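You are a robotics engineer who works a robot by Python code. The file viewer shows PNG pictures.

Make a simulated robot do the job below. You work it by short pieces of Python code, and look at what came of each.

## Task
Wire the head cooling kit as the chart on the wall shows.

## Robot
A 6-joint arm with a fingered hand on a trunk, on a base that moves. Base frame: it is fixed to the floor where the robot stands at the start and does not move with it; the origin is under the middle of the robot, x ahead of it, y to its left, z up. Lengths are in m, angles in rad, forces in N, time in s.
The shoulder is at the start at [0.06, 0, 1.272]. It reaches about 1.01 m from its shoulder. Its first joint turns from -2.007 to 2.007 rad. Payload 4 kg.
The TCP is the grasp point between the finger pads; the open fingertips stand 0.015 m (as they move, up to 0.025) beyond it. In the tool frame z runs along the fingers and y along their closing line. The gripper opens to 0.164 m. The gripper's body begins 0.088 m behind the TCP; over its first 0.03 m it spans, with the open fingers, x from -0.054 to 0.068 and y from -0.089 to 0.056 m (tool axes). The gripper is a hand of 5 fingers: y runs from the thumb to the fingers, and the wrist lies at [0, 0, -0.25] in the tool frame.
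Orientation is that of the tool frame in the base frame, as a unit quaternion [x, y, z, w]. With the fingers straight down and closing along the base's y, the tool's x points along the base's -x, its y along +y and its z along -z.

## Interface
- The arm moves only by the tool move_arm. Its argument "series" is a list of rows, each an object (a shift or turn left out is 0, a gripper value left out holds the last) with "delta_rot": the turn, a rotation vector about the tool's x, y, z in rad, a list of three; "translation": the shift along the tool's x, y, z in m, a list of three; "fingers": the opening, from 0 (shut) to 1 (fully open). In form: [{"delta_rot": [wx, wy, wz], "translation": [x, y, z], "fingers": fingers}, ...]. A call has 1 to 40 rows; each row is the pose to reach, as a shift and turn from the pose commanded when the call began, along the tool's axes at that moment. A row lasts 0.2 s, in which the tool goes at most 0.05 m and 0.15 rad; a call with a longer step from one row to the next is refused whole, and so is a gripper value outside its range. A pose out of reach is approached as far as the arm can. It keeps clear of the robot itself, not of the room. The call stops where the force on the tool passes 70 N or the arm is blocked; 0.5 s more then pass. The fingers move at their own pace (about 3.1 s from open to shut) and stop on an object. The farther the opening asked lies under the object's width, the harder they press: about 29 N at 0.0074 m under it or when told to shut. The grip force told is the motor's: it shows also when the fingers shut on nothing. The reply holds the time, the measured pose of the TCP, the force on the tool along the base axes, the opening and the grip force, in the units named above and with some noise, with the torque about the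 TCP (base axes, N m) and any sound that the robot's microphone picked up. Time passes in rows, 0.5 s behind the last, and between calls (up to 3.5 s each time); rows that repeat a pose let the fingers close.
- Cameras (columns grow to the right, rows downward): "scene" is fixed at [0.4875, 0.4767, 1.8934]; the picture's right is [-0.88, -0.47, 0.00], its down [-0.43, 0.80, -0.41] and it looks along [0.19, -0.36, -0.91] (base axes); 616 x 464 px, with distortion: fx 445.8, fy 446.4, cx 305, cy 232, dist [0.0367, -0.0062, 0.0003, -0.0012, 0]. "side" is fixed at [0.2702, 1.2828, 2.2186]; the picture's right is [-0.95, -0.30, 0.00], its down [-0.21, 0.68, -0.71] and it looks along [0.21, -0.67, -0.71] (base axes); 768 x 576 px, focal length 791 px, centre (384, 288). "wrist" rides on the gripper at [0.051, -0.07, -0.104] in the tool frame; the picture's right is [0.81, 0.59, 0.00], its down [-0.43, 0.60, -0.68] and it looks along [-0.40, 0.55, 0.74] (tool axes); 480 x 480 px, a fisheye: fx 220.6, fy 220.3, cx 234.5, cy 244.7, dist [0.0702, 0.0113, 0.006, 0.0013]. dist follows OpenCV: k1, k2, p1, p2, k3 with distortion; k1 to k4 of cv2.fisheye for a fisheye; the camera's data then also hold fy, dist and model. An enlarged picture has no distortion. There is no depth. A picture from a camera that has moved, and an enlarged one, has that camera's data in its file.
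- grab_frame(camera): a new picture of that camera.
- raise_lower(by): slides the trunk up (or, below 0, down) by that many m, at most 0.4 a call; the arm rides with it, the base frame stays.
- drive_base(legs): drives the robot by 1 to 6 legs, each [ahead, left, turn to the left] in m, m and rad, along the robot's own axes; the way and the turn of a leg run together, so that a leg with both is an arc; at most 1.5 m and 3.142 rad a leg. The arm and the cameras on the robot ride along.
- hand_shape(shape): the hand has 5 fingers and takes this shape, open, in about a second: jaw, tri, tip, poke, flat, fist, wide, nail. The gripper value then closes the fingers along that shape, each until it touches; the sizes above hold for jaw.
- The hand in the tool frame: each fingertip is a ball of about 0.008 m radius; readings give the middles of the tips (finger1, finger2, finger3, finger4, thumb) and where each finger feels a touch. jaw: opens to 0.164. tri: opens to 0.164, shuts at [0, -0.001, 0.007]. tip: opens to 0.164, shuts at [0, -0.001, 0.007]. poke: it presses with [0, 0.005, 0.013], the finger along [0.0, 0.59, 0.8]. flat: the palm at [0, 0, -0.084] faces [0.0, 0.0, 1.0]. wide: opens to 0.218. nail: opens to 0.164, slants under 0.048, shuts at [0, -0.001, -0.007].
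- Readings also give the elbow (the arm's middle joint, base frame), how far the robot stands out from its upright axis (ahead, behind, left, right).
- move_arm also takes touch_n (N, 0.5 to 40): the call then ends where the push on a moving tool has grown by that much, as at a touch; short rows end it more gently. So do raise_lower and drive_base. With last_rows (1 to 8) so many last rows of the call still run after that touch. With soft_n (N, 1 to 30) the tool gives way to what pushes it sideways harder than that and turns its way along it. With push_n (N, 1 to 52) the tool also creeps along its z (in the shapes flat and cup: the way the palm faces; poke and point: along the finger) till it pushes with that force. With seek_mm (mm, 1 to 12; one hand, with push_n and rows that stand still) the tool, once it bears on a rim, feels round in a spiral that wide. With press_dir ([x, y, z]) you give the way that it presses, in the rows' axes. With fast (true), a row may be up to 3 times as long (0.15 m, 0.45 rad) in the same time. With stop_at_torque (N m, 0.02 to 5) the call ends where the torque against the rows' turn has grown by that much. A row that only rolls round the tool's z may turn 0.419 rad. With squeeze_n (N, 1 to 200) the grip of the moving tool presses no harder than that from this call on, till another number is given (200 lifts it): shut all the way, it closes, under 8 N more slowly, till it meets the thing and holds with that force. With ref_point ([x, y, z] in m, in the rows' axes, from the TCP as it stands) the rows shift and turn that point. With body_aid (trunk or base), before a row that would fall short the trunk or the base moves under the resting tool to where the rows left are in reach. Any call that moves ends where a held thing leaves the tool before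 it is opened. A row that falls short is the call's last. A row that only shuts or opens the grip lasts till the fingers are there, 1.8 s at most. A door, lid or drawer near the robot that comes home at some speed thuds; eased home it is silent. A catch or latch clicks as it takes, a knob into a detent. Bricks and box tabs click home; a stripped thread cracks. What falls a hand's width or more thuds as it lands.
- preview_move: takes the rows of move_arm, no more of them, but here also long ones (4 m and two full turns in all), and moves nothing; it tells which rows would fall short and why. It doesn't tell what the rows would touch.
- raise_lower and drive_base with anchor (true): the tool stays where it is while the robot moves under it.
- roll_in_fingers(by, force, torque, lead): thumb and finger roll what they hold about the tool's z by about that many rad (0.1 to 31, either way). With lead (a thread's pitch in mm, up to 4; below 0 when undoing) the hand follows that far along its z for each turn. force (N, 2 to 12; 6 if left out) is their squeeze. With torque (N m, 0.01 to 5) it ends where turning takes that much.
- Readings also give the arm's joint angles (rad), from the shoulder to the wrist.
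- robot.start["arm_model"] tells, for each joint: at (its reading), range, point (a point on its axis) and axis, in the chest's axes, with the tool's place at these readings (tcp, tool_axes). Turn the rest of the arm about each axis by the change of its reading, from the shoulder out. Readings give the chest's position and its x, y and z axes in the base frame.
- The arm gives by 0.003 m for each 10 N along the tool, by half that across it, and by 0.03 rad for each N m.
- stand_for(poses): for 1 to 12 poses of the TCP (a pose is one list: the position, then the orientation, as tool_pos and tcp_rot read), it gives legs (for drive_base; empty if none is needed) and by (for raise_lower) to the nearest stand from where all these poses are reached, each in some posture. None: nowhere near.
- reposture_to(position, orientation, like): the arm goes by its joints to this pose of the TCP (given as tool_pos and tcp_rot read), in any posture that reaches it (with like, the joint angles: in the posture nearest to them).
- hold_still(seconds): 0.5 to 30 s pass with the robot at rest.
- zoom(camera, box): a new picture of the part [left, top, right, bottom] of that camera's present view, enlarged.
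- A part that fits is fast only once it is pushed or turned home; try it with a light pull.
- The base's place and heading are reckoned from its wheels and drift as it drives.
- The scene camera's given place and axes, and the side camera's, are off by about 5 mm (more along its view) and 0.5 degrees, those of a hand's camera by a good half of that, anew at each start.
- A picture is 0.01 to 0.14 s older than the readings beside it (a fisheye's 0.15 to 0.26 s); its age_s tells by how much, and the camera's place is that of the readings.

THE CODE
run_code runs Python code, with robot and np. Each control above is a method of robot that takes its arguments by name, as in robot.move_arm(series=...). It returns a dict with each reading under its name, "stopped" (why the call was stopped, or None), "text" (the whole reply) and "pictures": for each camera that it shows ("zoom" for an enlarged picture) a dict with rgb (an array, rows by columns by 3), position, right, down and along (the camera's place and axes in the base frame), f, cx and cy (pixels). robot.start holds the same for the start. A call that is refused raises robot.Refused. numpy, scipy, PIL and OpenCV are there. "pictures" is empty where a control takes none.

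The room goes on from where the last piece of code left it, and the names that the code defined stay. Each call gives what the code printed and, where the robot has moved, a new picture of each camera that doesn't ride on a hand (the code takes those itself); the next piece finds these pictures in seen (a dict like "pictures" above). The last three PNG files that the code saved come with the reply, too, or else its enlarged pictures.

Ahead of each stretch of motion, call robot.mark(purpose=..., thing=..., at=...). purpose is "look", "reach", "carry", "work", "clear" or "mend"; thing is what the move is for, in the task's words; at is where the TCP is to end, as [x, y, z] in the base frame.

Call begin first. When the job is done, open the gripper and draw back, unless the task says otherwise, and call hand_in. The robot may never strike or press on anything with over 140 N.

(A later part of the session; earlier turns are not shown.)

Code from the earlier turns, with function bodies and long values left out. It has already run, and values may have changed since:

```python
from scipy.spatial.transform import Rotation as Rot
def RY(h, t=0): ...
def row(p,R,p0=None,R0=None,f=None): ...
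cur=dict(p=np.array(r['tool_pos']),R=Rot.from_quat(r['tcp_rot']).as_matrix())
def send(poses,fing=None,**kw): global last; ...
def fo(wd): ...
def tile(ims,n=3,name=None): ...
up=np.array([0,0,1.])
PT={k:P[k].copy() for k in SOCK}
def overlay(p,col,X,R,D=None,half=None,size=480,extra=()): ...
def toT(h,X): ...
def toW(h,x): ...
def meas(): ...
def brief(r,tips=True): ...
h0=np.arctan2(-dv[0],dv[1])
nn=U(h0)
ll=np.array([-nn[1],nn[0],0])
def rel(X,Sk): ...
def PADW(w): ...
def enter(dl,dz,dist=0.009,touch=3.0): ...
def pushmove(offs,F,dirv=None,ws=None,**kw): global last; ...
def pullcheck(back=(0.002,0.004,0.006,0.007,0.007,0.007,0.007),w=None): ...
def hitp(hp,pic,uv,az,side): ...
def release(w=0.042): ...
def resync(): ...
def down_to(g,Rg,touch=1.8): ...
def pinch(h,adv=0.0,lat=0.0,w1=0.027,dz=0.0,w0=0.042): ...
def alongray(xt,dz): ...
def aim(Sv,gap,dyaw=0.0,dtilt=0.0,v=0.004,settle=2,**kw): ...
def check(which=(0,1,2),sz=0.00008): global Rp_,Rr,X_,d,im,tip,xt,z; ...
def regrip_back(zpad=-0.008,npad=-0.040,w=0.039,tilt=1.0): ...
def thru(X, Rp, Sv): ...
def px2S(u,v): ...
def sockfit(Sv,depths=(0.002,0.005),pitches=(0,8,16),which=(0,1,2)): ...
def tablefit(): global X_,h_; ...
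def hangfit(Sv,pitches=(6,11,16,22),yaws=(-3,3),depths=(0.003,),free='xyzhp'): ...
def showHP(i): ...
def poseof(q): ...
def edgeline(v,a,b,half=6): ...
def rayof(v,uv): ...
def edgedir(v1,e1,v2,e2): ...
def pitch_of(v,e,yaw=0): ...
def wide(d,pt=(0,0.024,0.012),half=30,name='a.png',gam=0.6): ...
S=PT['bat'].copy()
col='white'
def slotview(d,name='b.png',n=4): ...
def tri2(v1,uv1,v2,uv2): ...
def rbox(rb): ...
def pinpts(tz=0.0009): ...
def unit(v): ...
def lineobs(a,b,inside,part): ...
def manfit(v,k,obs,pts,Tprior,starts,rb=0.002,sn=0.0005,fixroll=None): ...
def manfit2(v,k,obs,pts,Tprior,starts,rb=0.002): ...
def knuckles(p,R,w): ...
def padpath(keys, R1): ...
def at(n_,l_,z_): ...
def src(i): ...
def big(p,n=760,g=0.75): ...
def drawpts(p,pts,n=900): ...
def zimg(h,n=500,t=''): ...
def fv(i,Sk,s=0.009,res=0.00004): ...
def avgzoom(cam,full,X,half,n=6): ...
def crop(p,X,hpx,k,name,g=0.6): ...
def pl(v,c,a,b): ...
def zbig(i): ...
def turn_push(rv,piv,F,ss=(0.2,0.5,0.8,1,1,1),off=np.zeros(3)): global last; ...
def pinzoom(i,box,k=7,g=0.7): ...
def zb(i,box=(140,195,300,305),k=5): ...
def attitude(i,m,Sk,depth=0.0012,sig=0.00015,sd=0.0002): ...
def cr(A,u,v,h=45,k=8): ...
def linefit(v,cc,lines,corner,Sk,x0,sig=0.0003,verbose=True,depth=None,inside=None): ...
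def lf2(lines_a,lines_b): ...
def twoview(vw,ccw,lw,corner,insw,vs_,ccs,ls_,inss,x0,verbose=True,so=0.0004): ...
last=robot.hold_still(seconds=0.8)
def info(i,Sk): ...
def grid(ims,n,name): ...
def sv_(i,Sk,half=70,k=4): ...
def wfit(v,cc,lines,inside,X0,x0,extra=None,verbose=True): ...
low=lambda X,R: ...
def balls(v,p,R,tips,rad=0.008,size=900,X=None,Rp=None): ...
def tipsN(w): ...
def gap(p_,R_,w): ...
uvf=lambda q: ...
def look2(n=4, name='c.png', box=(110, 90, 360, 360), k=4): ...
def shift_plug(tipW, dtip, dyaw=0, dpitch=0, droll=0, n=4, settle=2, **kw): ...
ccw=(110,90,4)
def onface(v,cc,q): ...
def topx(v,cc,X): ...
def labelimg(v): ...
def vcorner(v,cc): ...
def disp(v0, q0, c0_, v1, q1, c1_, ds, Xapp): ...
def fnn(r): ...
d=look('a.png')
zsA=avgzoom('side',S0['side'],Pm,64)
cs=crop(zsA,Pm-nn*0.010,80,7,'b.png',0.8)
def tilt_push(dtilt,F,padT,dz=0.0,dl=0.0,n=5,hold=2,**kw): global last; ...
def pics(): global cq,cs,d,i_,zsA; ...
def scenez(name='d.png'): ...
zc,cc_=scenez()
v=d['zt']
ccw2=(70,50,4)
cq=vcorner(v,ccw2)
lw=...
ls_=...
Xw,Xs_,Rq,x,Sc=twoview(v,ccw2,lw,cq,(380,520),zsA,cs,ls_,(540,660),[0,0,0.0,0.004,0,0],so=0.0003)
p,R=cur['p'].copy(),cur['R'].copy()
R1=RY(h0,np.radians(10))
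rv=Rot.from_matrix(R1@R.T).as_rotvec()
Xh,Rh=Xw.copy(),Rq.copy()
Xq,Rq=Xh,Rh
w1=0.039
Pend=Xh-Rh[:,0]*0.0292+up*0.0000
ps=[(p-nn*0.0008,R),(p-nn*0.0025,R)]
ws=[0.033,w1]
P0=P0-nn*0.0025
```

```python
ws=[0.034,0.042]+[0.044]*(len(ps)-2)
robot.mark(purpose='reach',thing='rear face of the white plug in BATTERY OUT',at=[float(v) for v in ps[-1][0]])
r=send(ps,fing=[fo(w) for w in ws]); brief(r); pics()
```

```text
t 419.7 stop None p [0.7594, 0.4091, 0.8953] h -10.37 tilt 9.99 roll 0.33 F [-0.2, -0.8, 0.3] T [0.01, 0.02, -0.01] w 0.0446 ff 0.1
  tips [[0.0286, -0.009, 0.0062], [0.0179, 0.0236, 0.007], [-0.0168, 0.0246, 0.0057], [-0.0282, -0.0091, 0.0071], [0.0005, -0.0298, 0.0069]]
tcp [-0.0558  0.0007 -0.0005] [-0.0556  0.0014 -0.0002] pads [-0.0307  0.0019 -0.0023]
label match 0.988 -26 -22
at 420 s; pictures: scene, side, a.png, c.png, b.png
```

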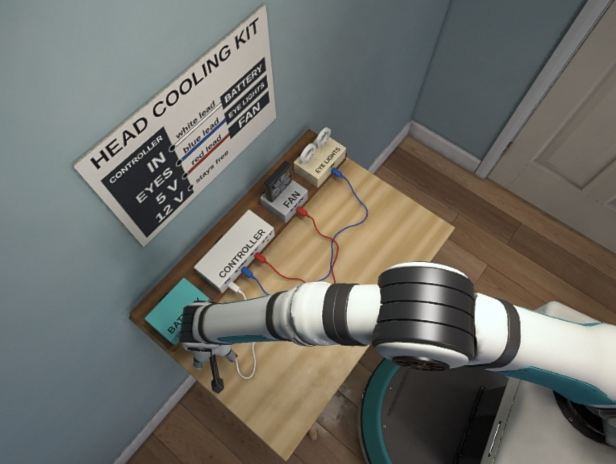

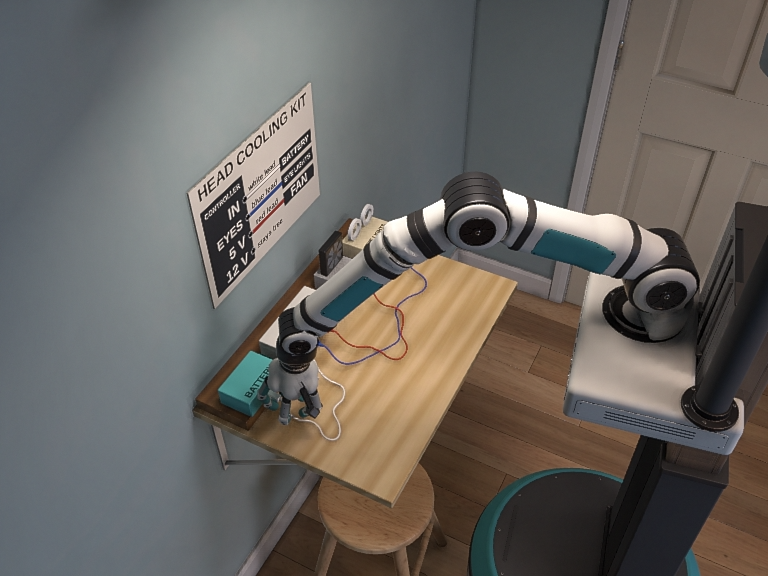

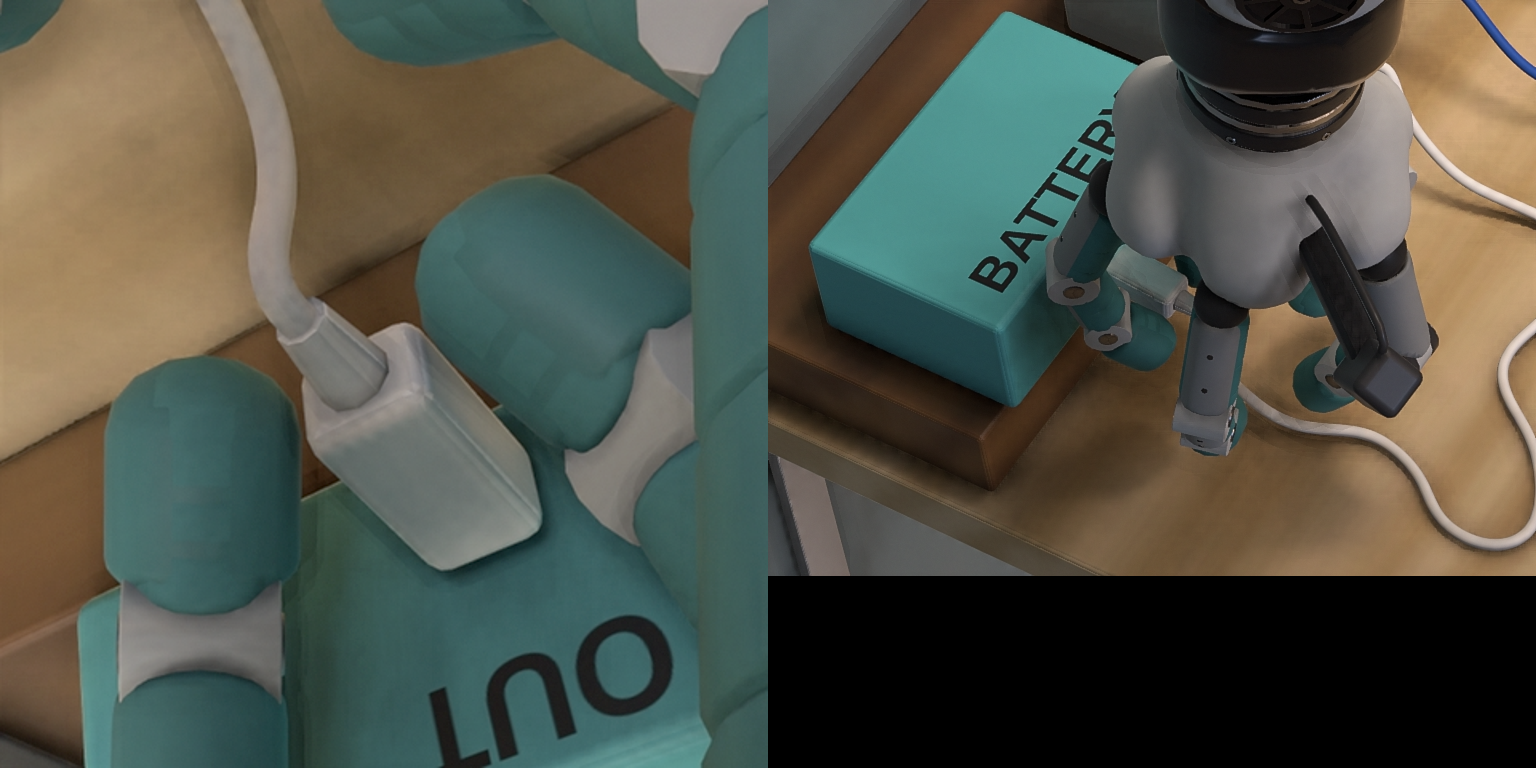

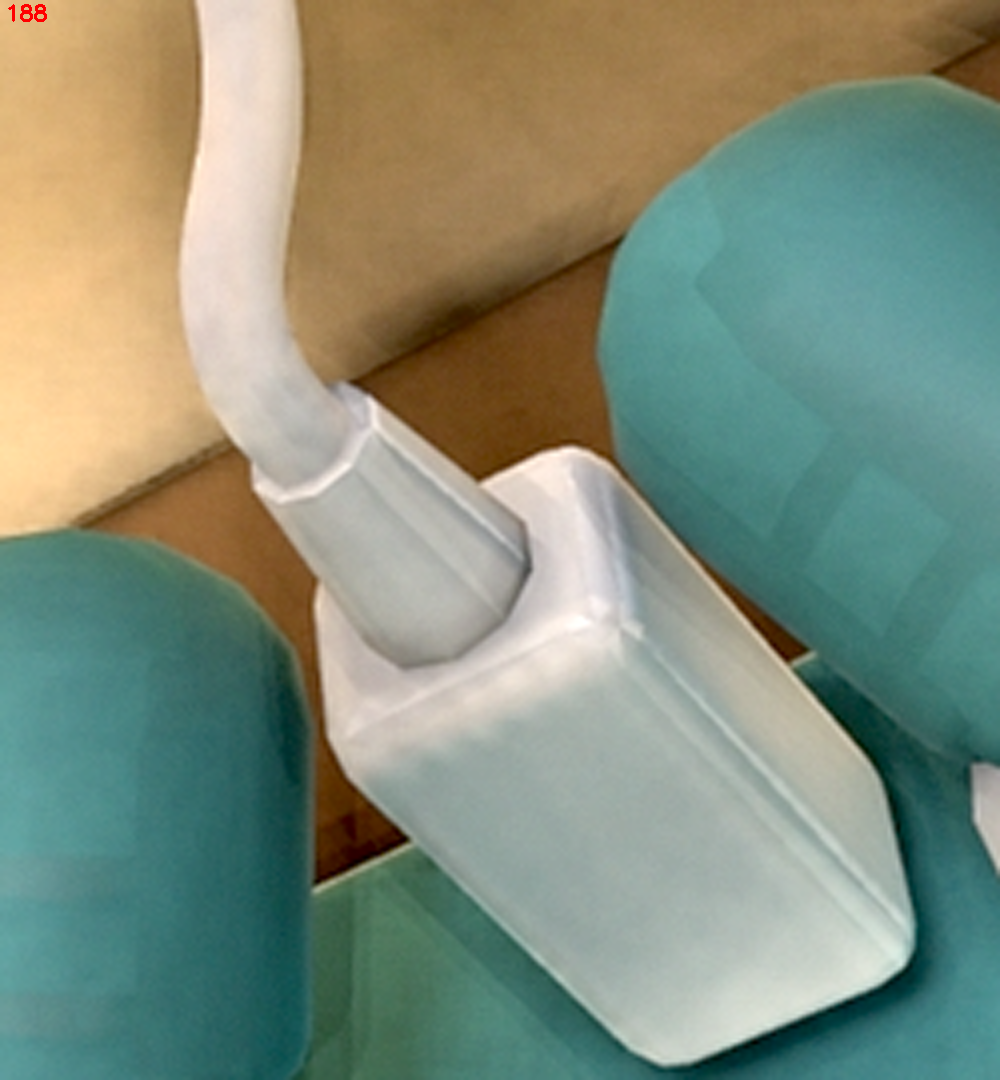

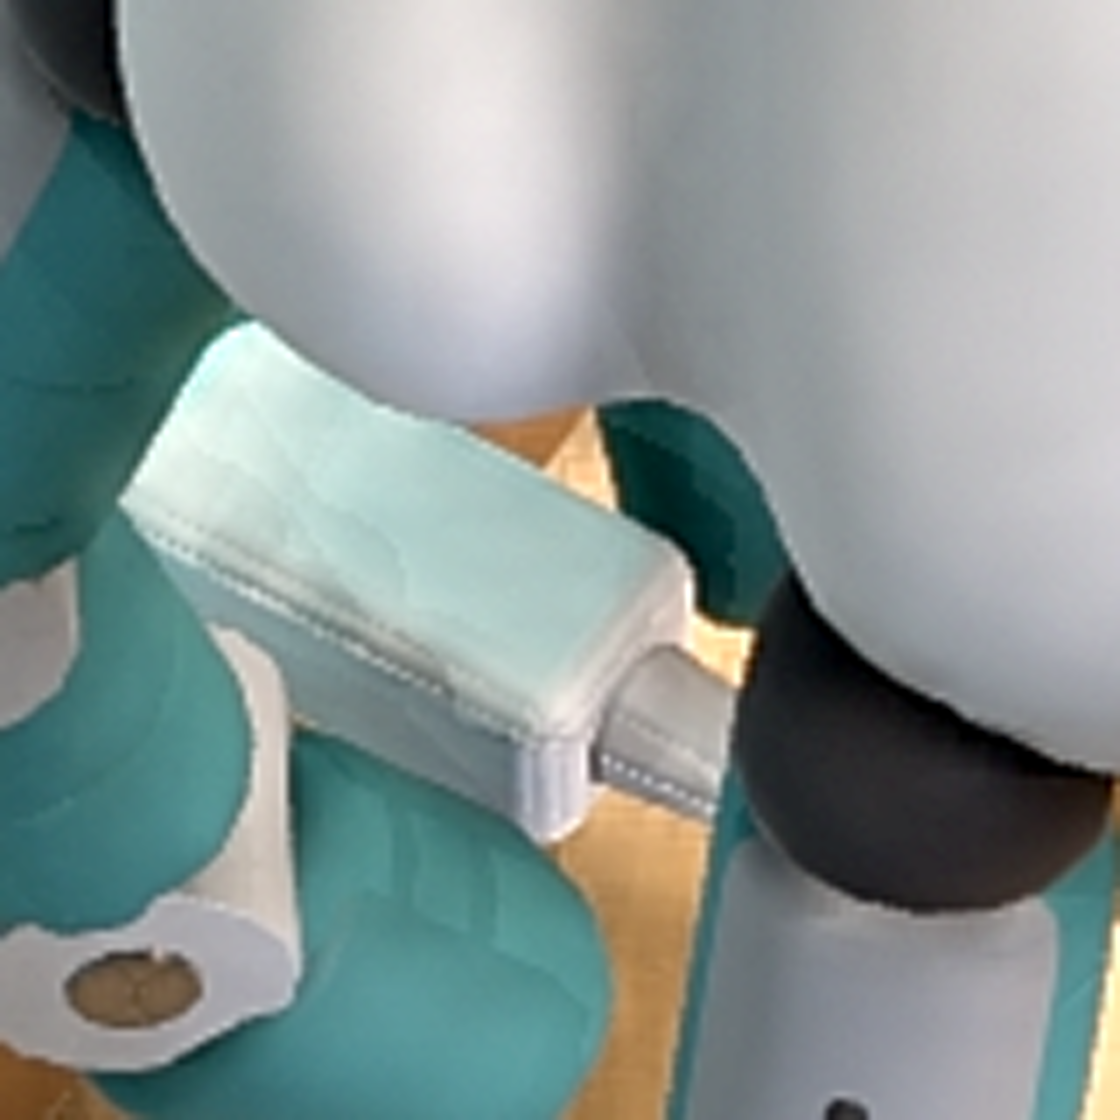

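```python
v=d['zt']
lw=[((370,800),(630,1048),0,0,0.006),((700,1061),(885,985),0,1,0.012),((882,785),(912,915),0,2,0.02),((620,475),(868,755),0,0,0.006),((485,481),(545,450),0,1,0.03),((316,610),(328,735),0,2,0.02),
    ((350,760),(600,635),4,1,0.025),((640,645),(895,940),3,0,0.015),((585,470),(618,590),5,2,0.03)]
ls_=[((470,432),(660,537),0,0,0.012),((693,590),(692,640),0,None,0),((570,835),(592,805),0,None,0),((560,720),(675,575),4,1,0.03),((160,520),(520,722),3,0,0.012),((548,760),(548,830),5,2,0.05)]
Xw,Xs_,Rq,x,Sc=twoview(v,ccw,lw,cq,(620,800),zsA,cs,ls_,(450,600),[0,0.15,0.0,0.0048,0,0],so=0.0003)
print('face T',np.round(toT(d,Xw)*1000,1),'rear T',np.round(toT(d,Xw-Rq[:,0]*0.0272)*1000,1),'Sc',rel(Sc,S),'rear',rel(Xw-Rq[:,0]*0.0272,S))
tile([overlay(v,col,Xw,Rq,size=760),overlay(zsA,col,Xs_,Rq,size=760,extra=[S])],2,'b.png');
```

```text
ypr [-1.5  6.1 -0.3] +- [0.3 0.5 0.5] tip from slot n,l,z [ 4.86 -0.17  0.37] +- [0.43 0.21 0.34] cost 8.9 
 [-0.3 -1.3  0.1  1.1 -0.2 -0.7  0.8  0.4 -0.  -1.2  0.3 -0.5 -0.3 -0.7  0.4 -0.8  0.3  1.1 -0.2 -2.   1.  -1.   0.1  0.2 -0.8 -0.1 -0.3  1.3  0.2
 -0.4]
face T [ 0.5 50.8  6.2] rear T [ 1.2 23.7  4.4] Sc [-0.003   0.0011  0.0024] rear [-0.0317  0.0018 -0.0008]
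at 420 s; pictures: b.png
```

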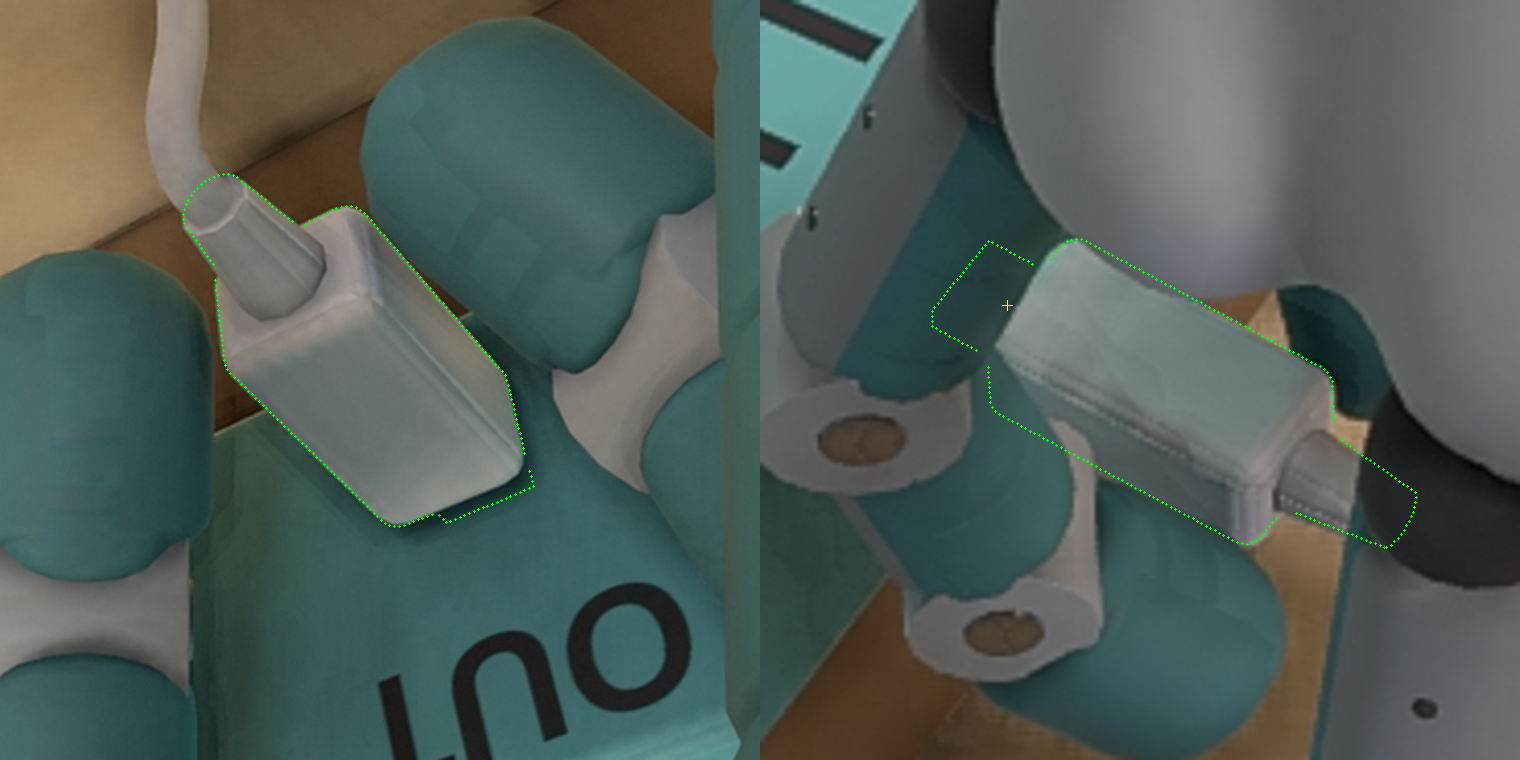

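```python
c0=cur['p'].copy(); R0=cur['R'].copy(); m0=meas()[0]; o=R0@np.array([0.0010,-0.0008,-0.0020])
robot.mark(purpose='reach',thing='rear face of the white plug in BATTERY OUT',at=[float(v) for v in m0+o+nn*0.006])
prof=[(0.6,0,0.039),(1,0,0.031),(1,0,0.023),(1,0.0005,0.0165),(1,0.0018,0.0165),(1,0.003,0.0165)]
r=send([(c0+o*a+nn*b,R0) for a,b,w in prof],fing=[fo(w) for a,b,w in prof]); brief(r)
if r['stopped'] is None and 'touch:' not in r['text']:
    c1=cur['p'].copy(); r=send([(c1+nn*0.001*i,R0) for i in range(1,9)],touch_n=2.0); brief(r)
print('moved',rel(meas()[0],m0)); pics()
```

```text
t 422.6 stop None p [0.761, 0.4087, 0.8965] h -10.37 tilt 9.99 roll 0.33 F [-0.4, -0.6, 1.3] T [0.02, -0.04, 0.03] w 0.0166 ff 0.1
  tips [[0.0153, -0.0049, 0.0071], [0.0104, 0.0141, 0.0081], [-0.0102, 0.0134, 0.0069], [-0.014, -0.0049, 0.006], [0.0001, -0.0157, 0.006]]
   touch: [-, [0.0059, 0.0175, 0.0054], [-0.0038, 0.0167, 0.0052], -, -]
moved [ 0.0016 -0.0001  0.0012]
tcp [-0.0547  0.0001  0.0006] [-0.0539  0.0013  0.001 ] pads [-0.0391  0.0014 -0.004 ]
label match 0.995 2 12
at 423 s; pictures: scene, side, a.png, c.png, b.png
```

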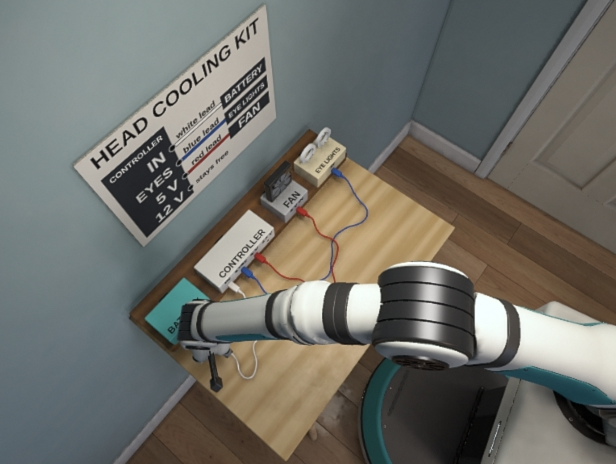

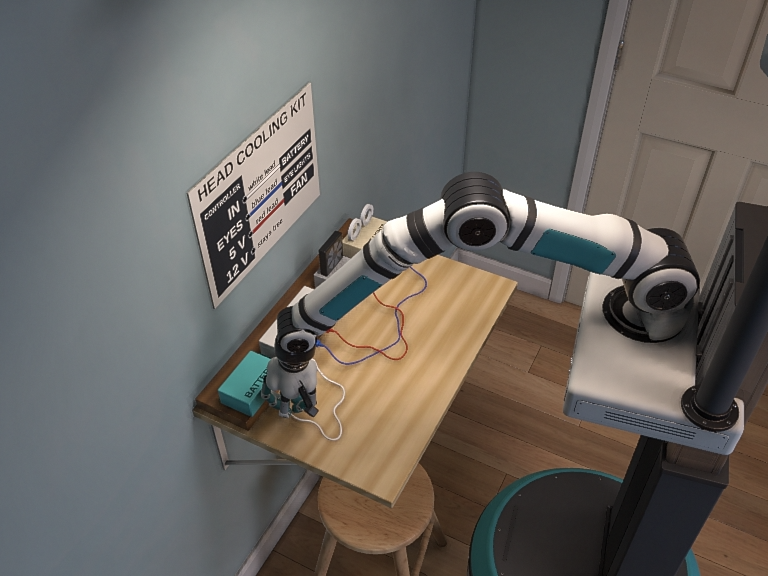

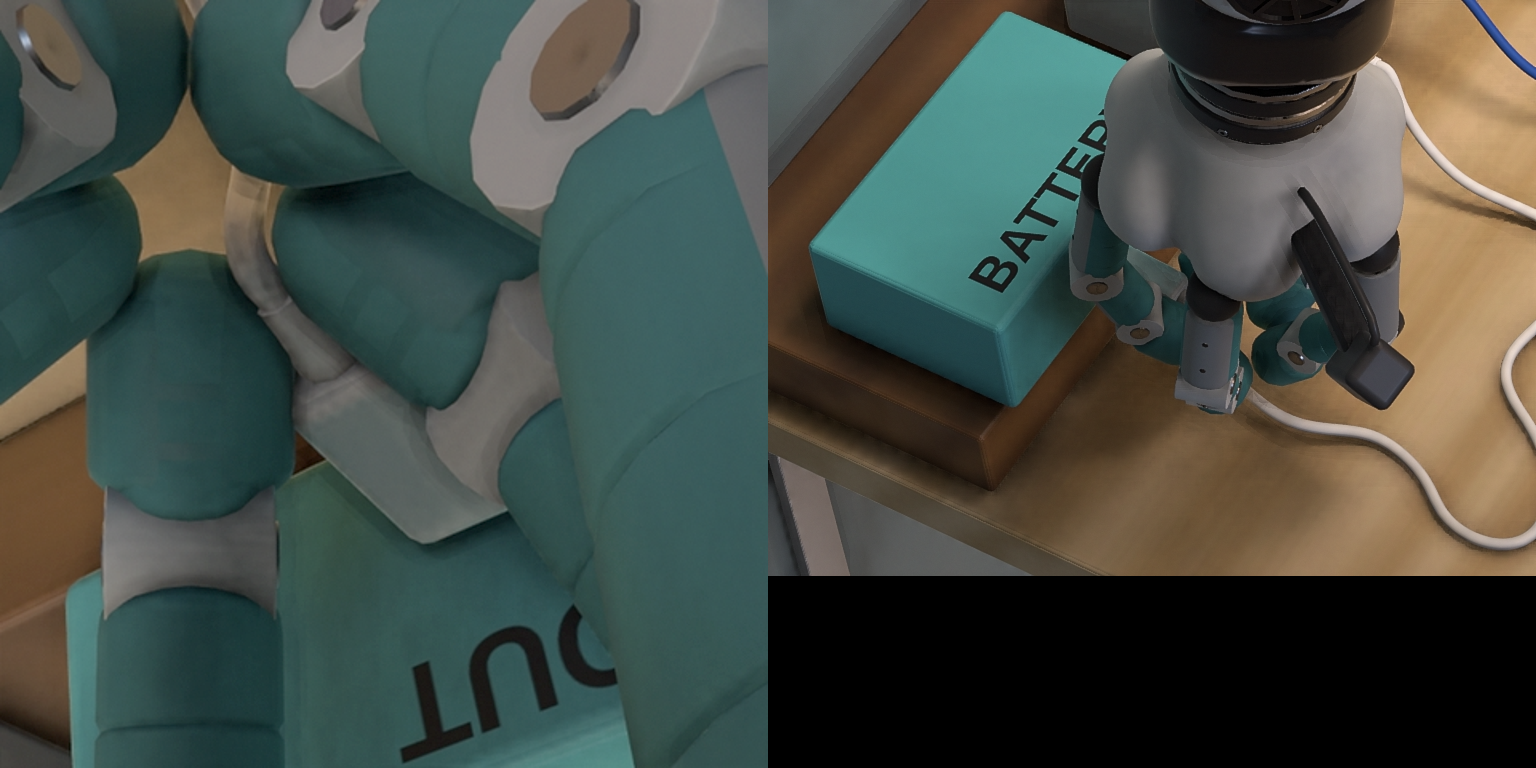

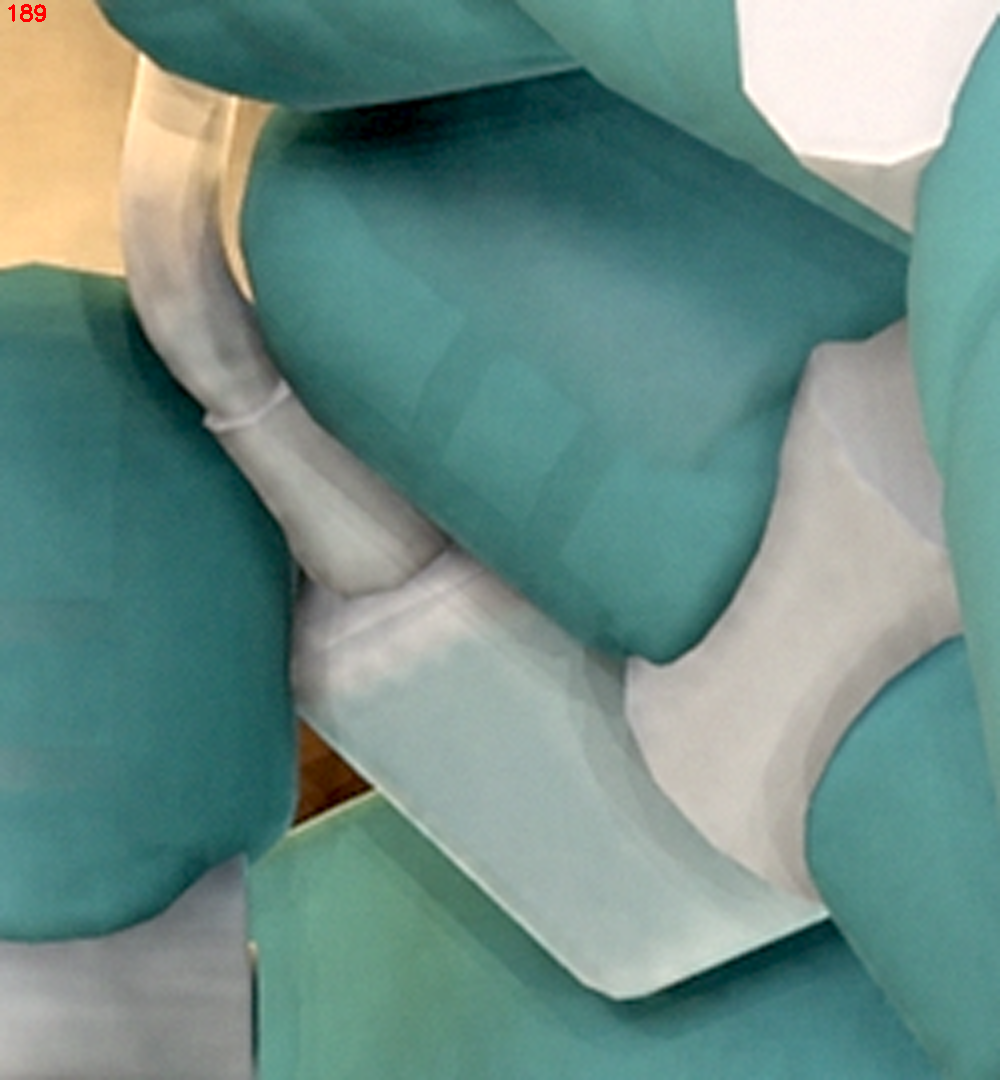

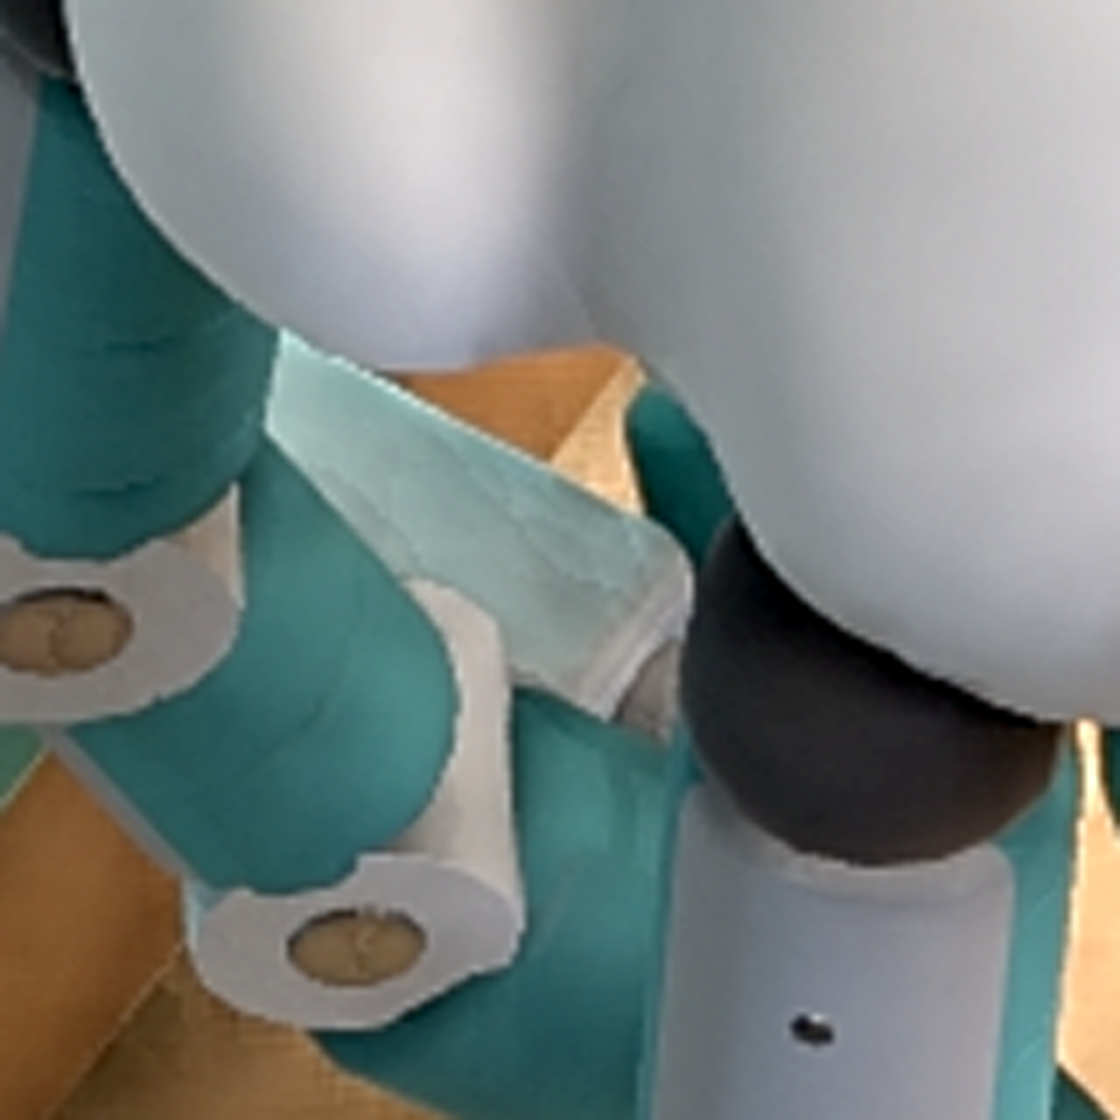

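```python
robot.mark(purpose='work',thing='white plug into BATTERY OUT slot (press home)',at=[float(v) for v in meas()[0]+nn*0.006+up*0.0035])
m0=meas()[0]
r=pushmove([up*z_-ll*l_ for z_,l_ in ((0,0),(0.0006,0),(0.0017,0.0002),(0.0028,0.0005),(0.0035,0.0006),(0.0035,0.0006))],4.0); brief(r); print('moved',rel(meas()[0],m0))
tp=np.array(r['fingertips'])
if 'heard' not in r['text'] and abs(tp[1,0]-tp[2,0])<0.0235:
    r=pushmove([np.zeros(3)]*7,14.0); brief(r); print('moved',rel(meas()[0],m0))
pics()
```

```text
t 424.2 stop None p [0.7635, 0.407, 0.9015] h -10.37 tilt 9.99 roll 0.33 F [-2.1, 1.3, -0.2] T [-0.02, 0.02, -0.01] w 0.0178 ff 0.1
  tips [[0.0153, -0.0049, 0.0071], [0.0101, 0.0118, 0.0065], [-0.0096, 0.0122, 0.0059], [-0.0143, -0.0049, 0.0053], [0.0001, -0.0157, 0.006]]
   touch: [-, [0.0056, 0.0178, 0.0051], [-0.0066, 0.0181, 0.0043], -, -]
moved [ 0.0028 -0.0012  0.005 ]
t 426.1 stop None p [0.7691, 0.4062, 0.8992] h -10.36 tilt 9.6 roll 0.22 F [-13.1, 3.0, 1.3] T [0.0, 0.02, 0.01] w 0.0176 ff 0.1
  tips [[0.0153, -0.0049, 0.0071], [0.0104, 0.0114, 0.006], [-0.0099, 0.0104, 0.0061], [-0.0143, -0.0049, 0.0053], [0.0001, -0.0157, 0.006]]
   mean force: [-8.66, 1.97, -0.02]
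   touch: [-, [0.0069, 0.0162, 0.0054], [-0.0066, 0.0156, 0.0048], -, -]
   heard: snap
moved [ 0.0084 -0.001   0.0027]
tcp [-0.0462  0.0003  0.0037] [-0.0455  0.0002  0.0037] pads [-0.0337  0.0005 -0.0004]
label match 0.992 -23 -4
at 426 s; pictures: scene, side, a.png, c.png, b.png
```

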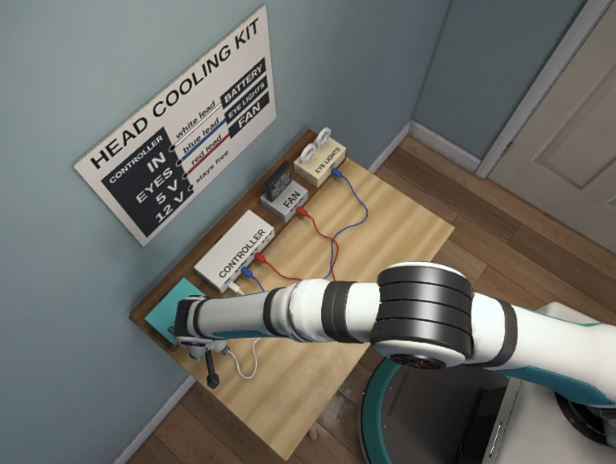

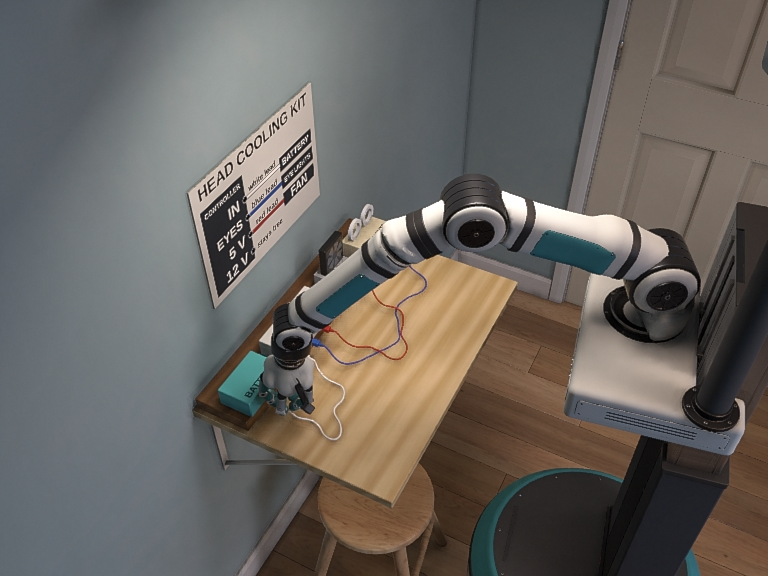

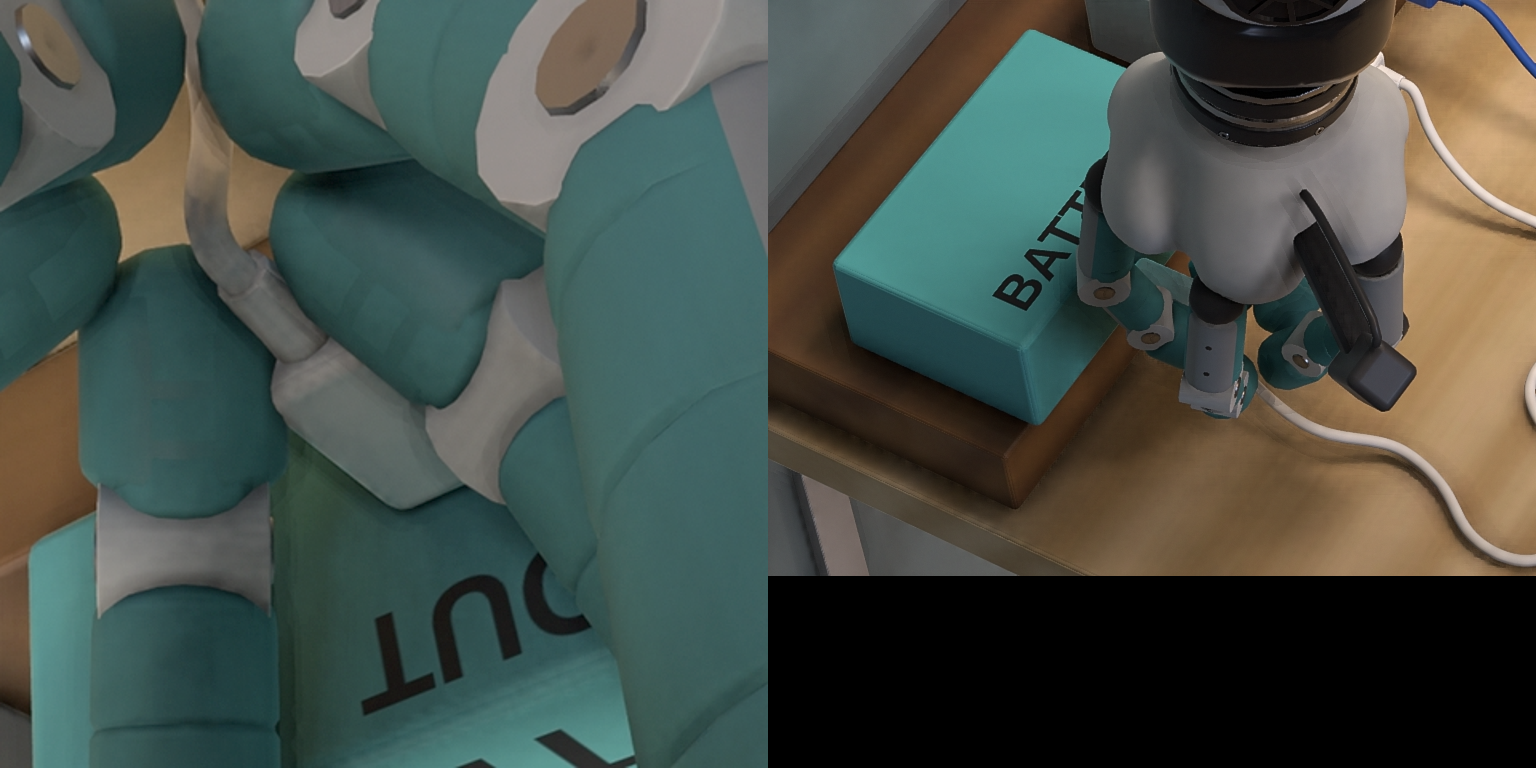

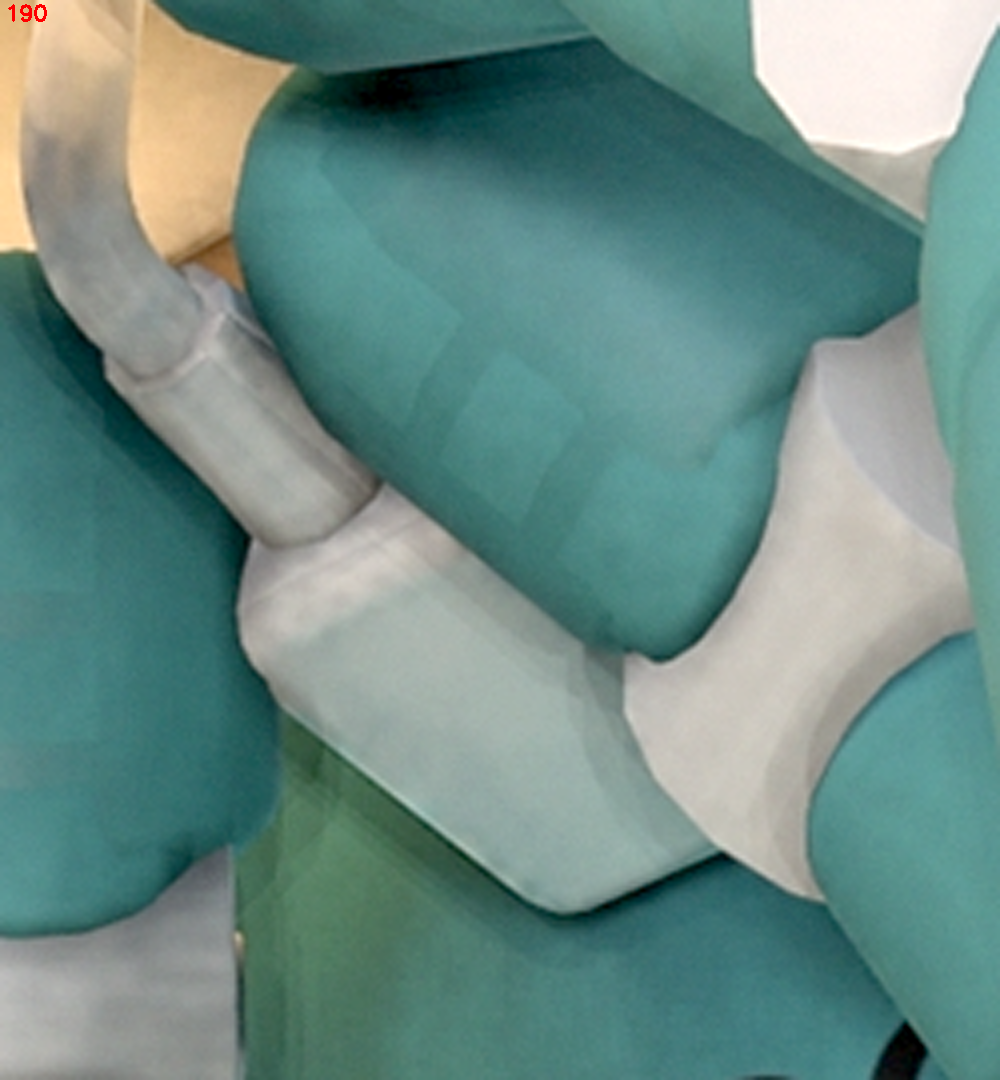

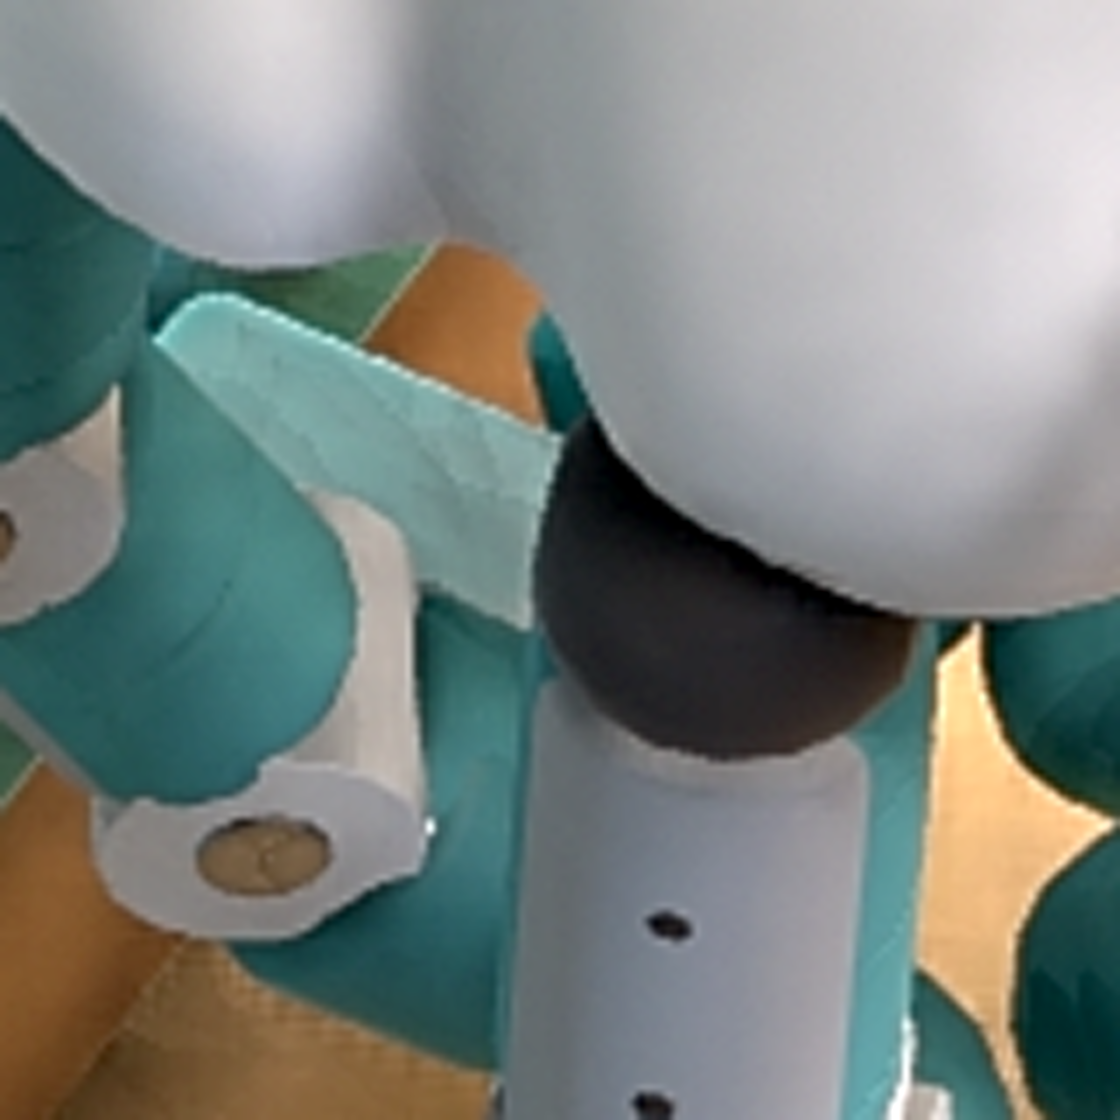

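```python
robot.mark(purpose='work',thing='white plug in BATTERY OUT (light pull)',at=[float(v) for v in meas()[0]-nn*0.008])
m0=meas()[0]; c0=cur['p'].copy(); R0=cur['R'].copy()
r=send([(c0-nn*b,R0) for b in (0.0025,0.005,0.0065,0.007,0.007)],fing=[fo(w) for w in (0.0165,0.0165,0.0125,0.0125,0.0125)],squeeze_n=6); brief(r); print('moved',rel(meas()[0],m0))
c1=cur['p'].copy()
r=send([(c1-nn*0.001*i,R0) for i in range(1,7)],touch_n=3.0); brief(r); print('moved',rel(meas()[0],m0))
pics()
```

```text
t 427.6 stop None p [0.7672, 0.406, 0.9006] h -10.37 tilt 9.92 roll 0.24 F [2.5, -0.4, -0.5] T [0.05, 0.0, 0.01] w 0.0148 ff 5.7
  tips [[0.0098, -0.003, 0.0043], [0.0089, 0.0103, 0.0058], [-0.0091, 0.01, 0.0053], [-0.0101, -0.0019, 0.004], [0.0, -0.0118, 0.0033]]
   touch: [-, [0.0072, 0.0109, 0.0036], -, -, -]
moved [-0.0018 -0.0005  0.0014]
t 429.4 stop stopped in row 6: the force on the tool changed by as much as was asked; the commanded pose now lies on the row's line, as far along as the tool got p [0.7634, 0.4063, 0.9004] h -10.37 tilt 9.92 roll 0.24 F [2.1, -0.3, 0.2] T [-0.01, -0.03, 0.01] w 0.0144 ff 6.1
  tips [[0.0098, -0.003, 0.0043], [0.0087, 0.0106, 0.0053], [-0.0077, 0.0103, 0.0048], [-0.0097, -0.0027, 0.0046], [0.0, -0.0118, 0.0033]]
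   touch: [-, [0.0055, 0.0077, 0.005], -, -, -]
   stopped in row 6: the force on the tool changed by as much as was asked; the commanded pose now lies on the row's line, as far along as the tool got
moved [-0.0056 -0.0009  0.0012]
tcp [-0.0507  0.0002  0.004 ] [-0.0511 -0.0007  0.0049] pads [-0.04   -0.0002  0.0017]
label match 0.993 -34 -14
at 429 s; pictures: scene, side, a.png, c.png, b.png
```

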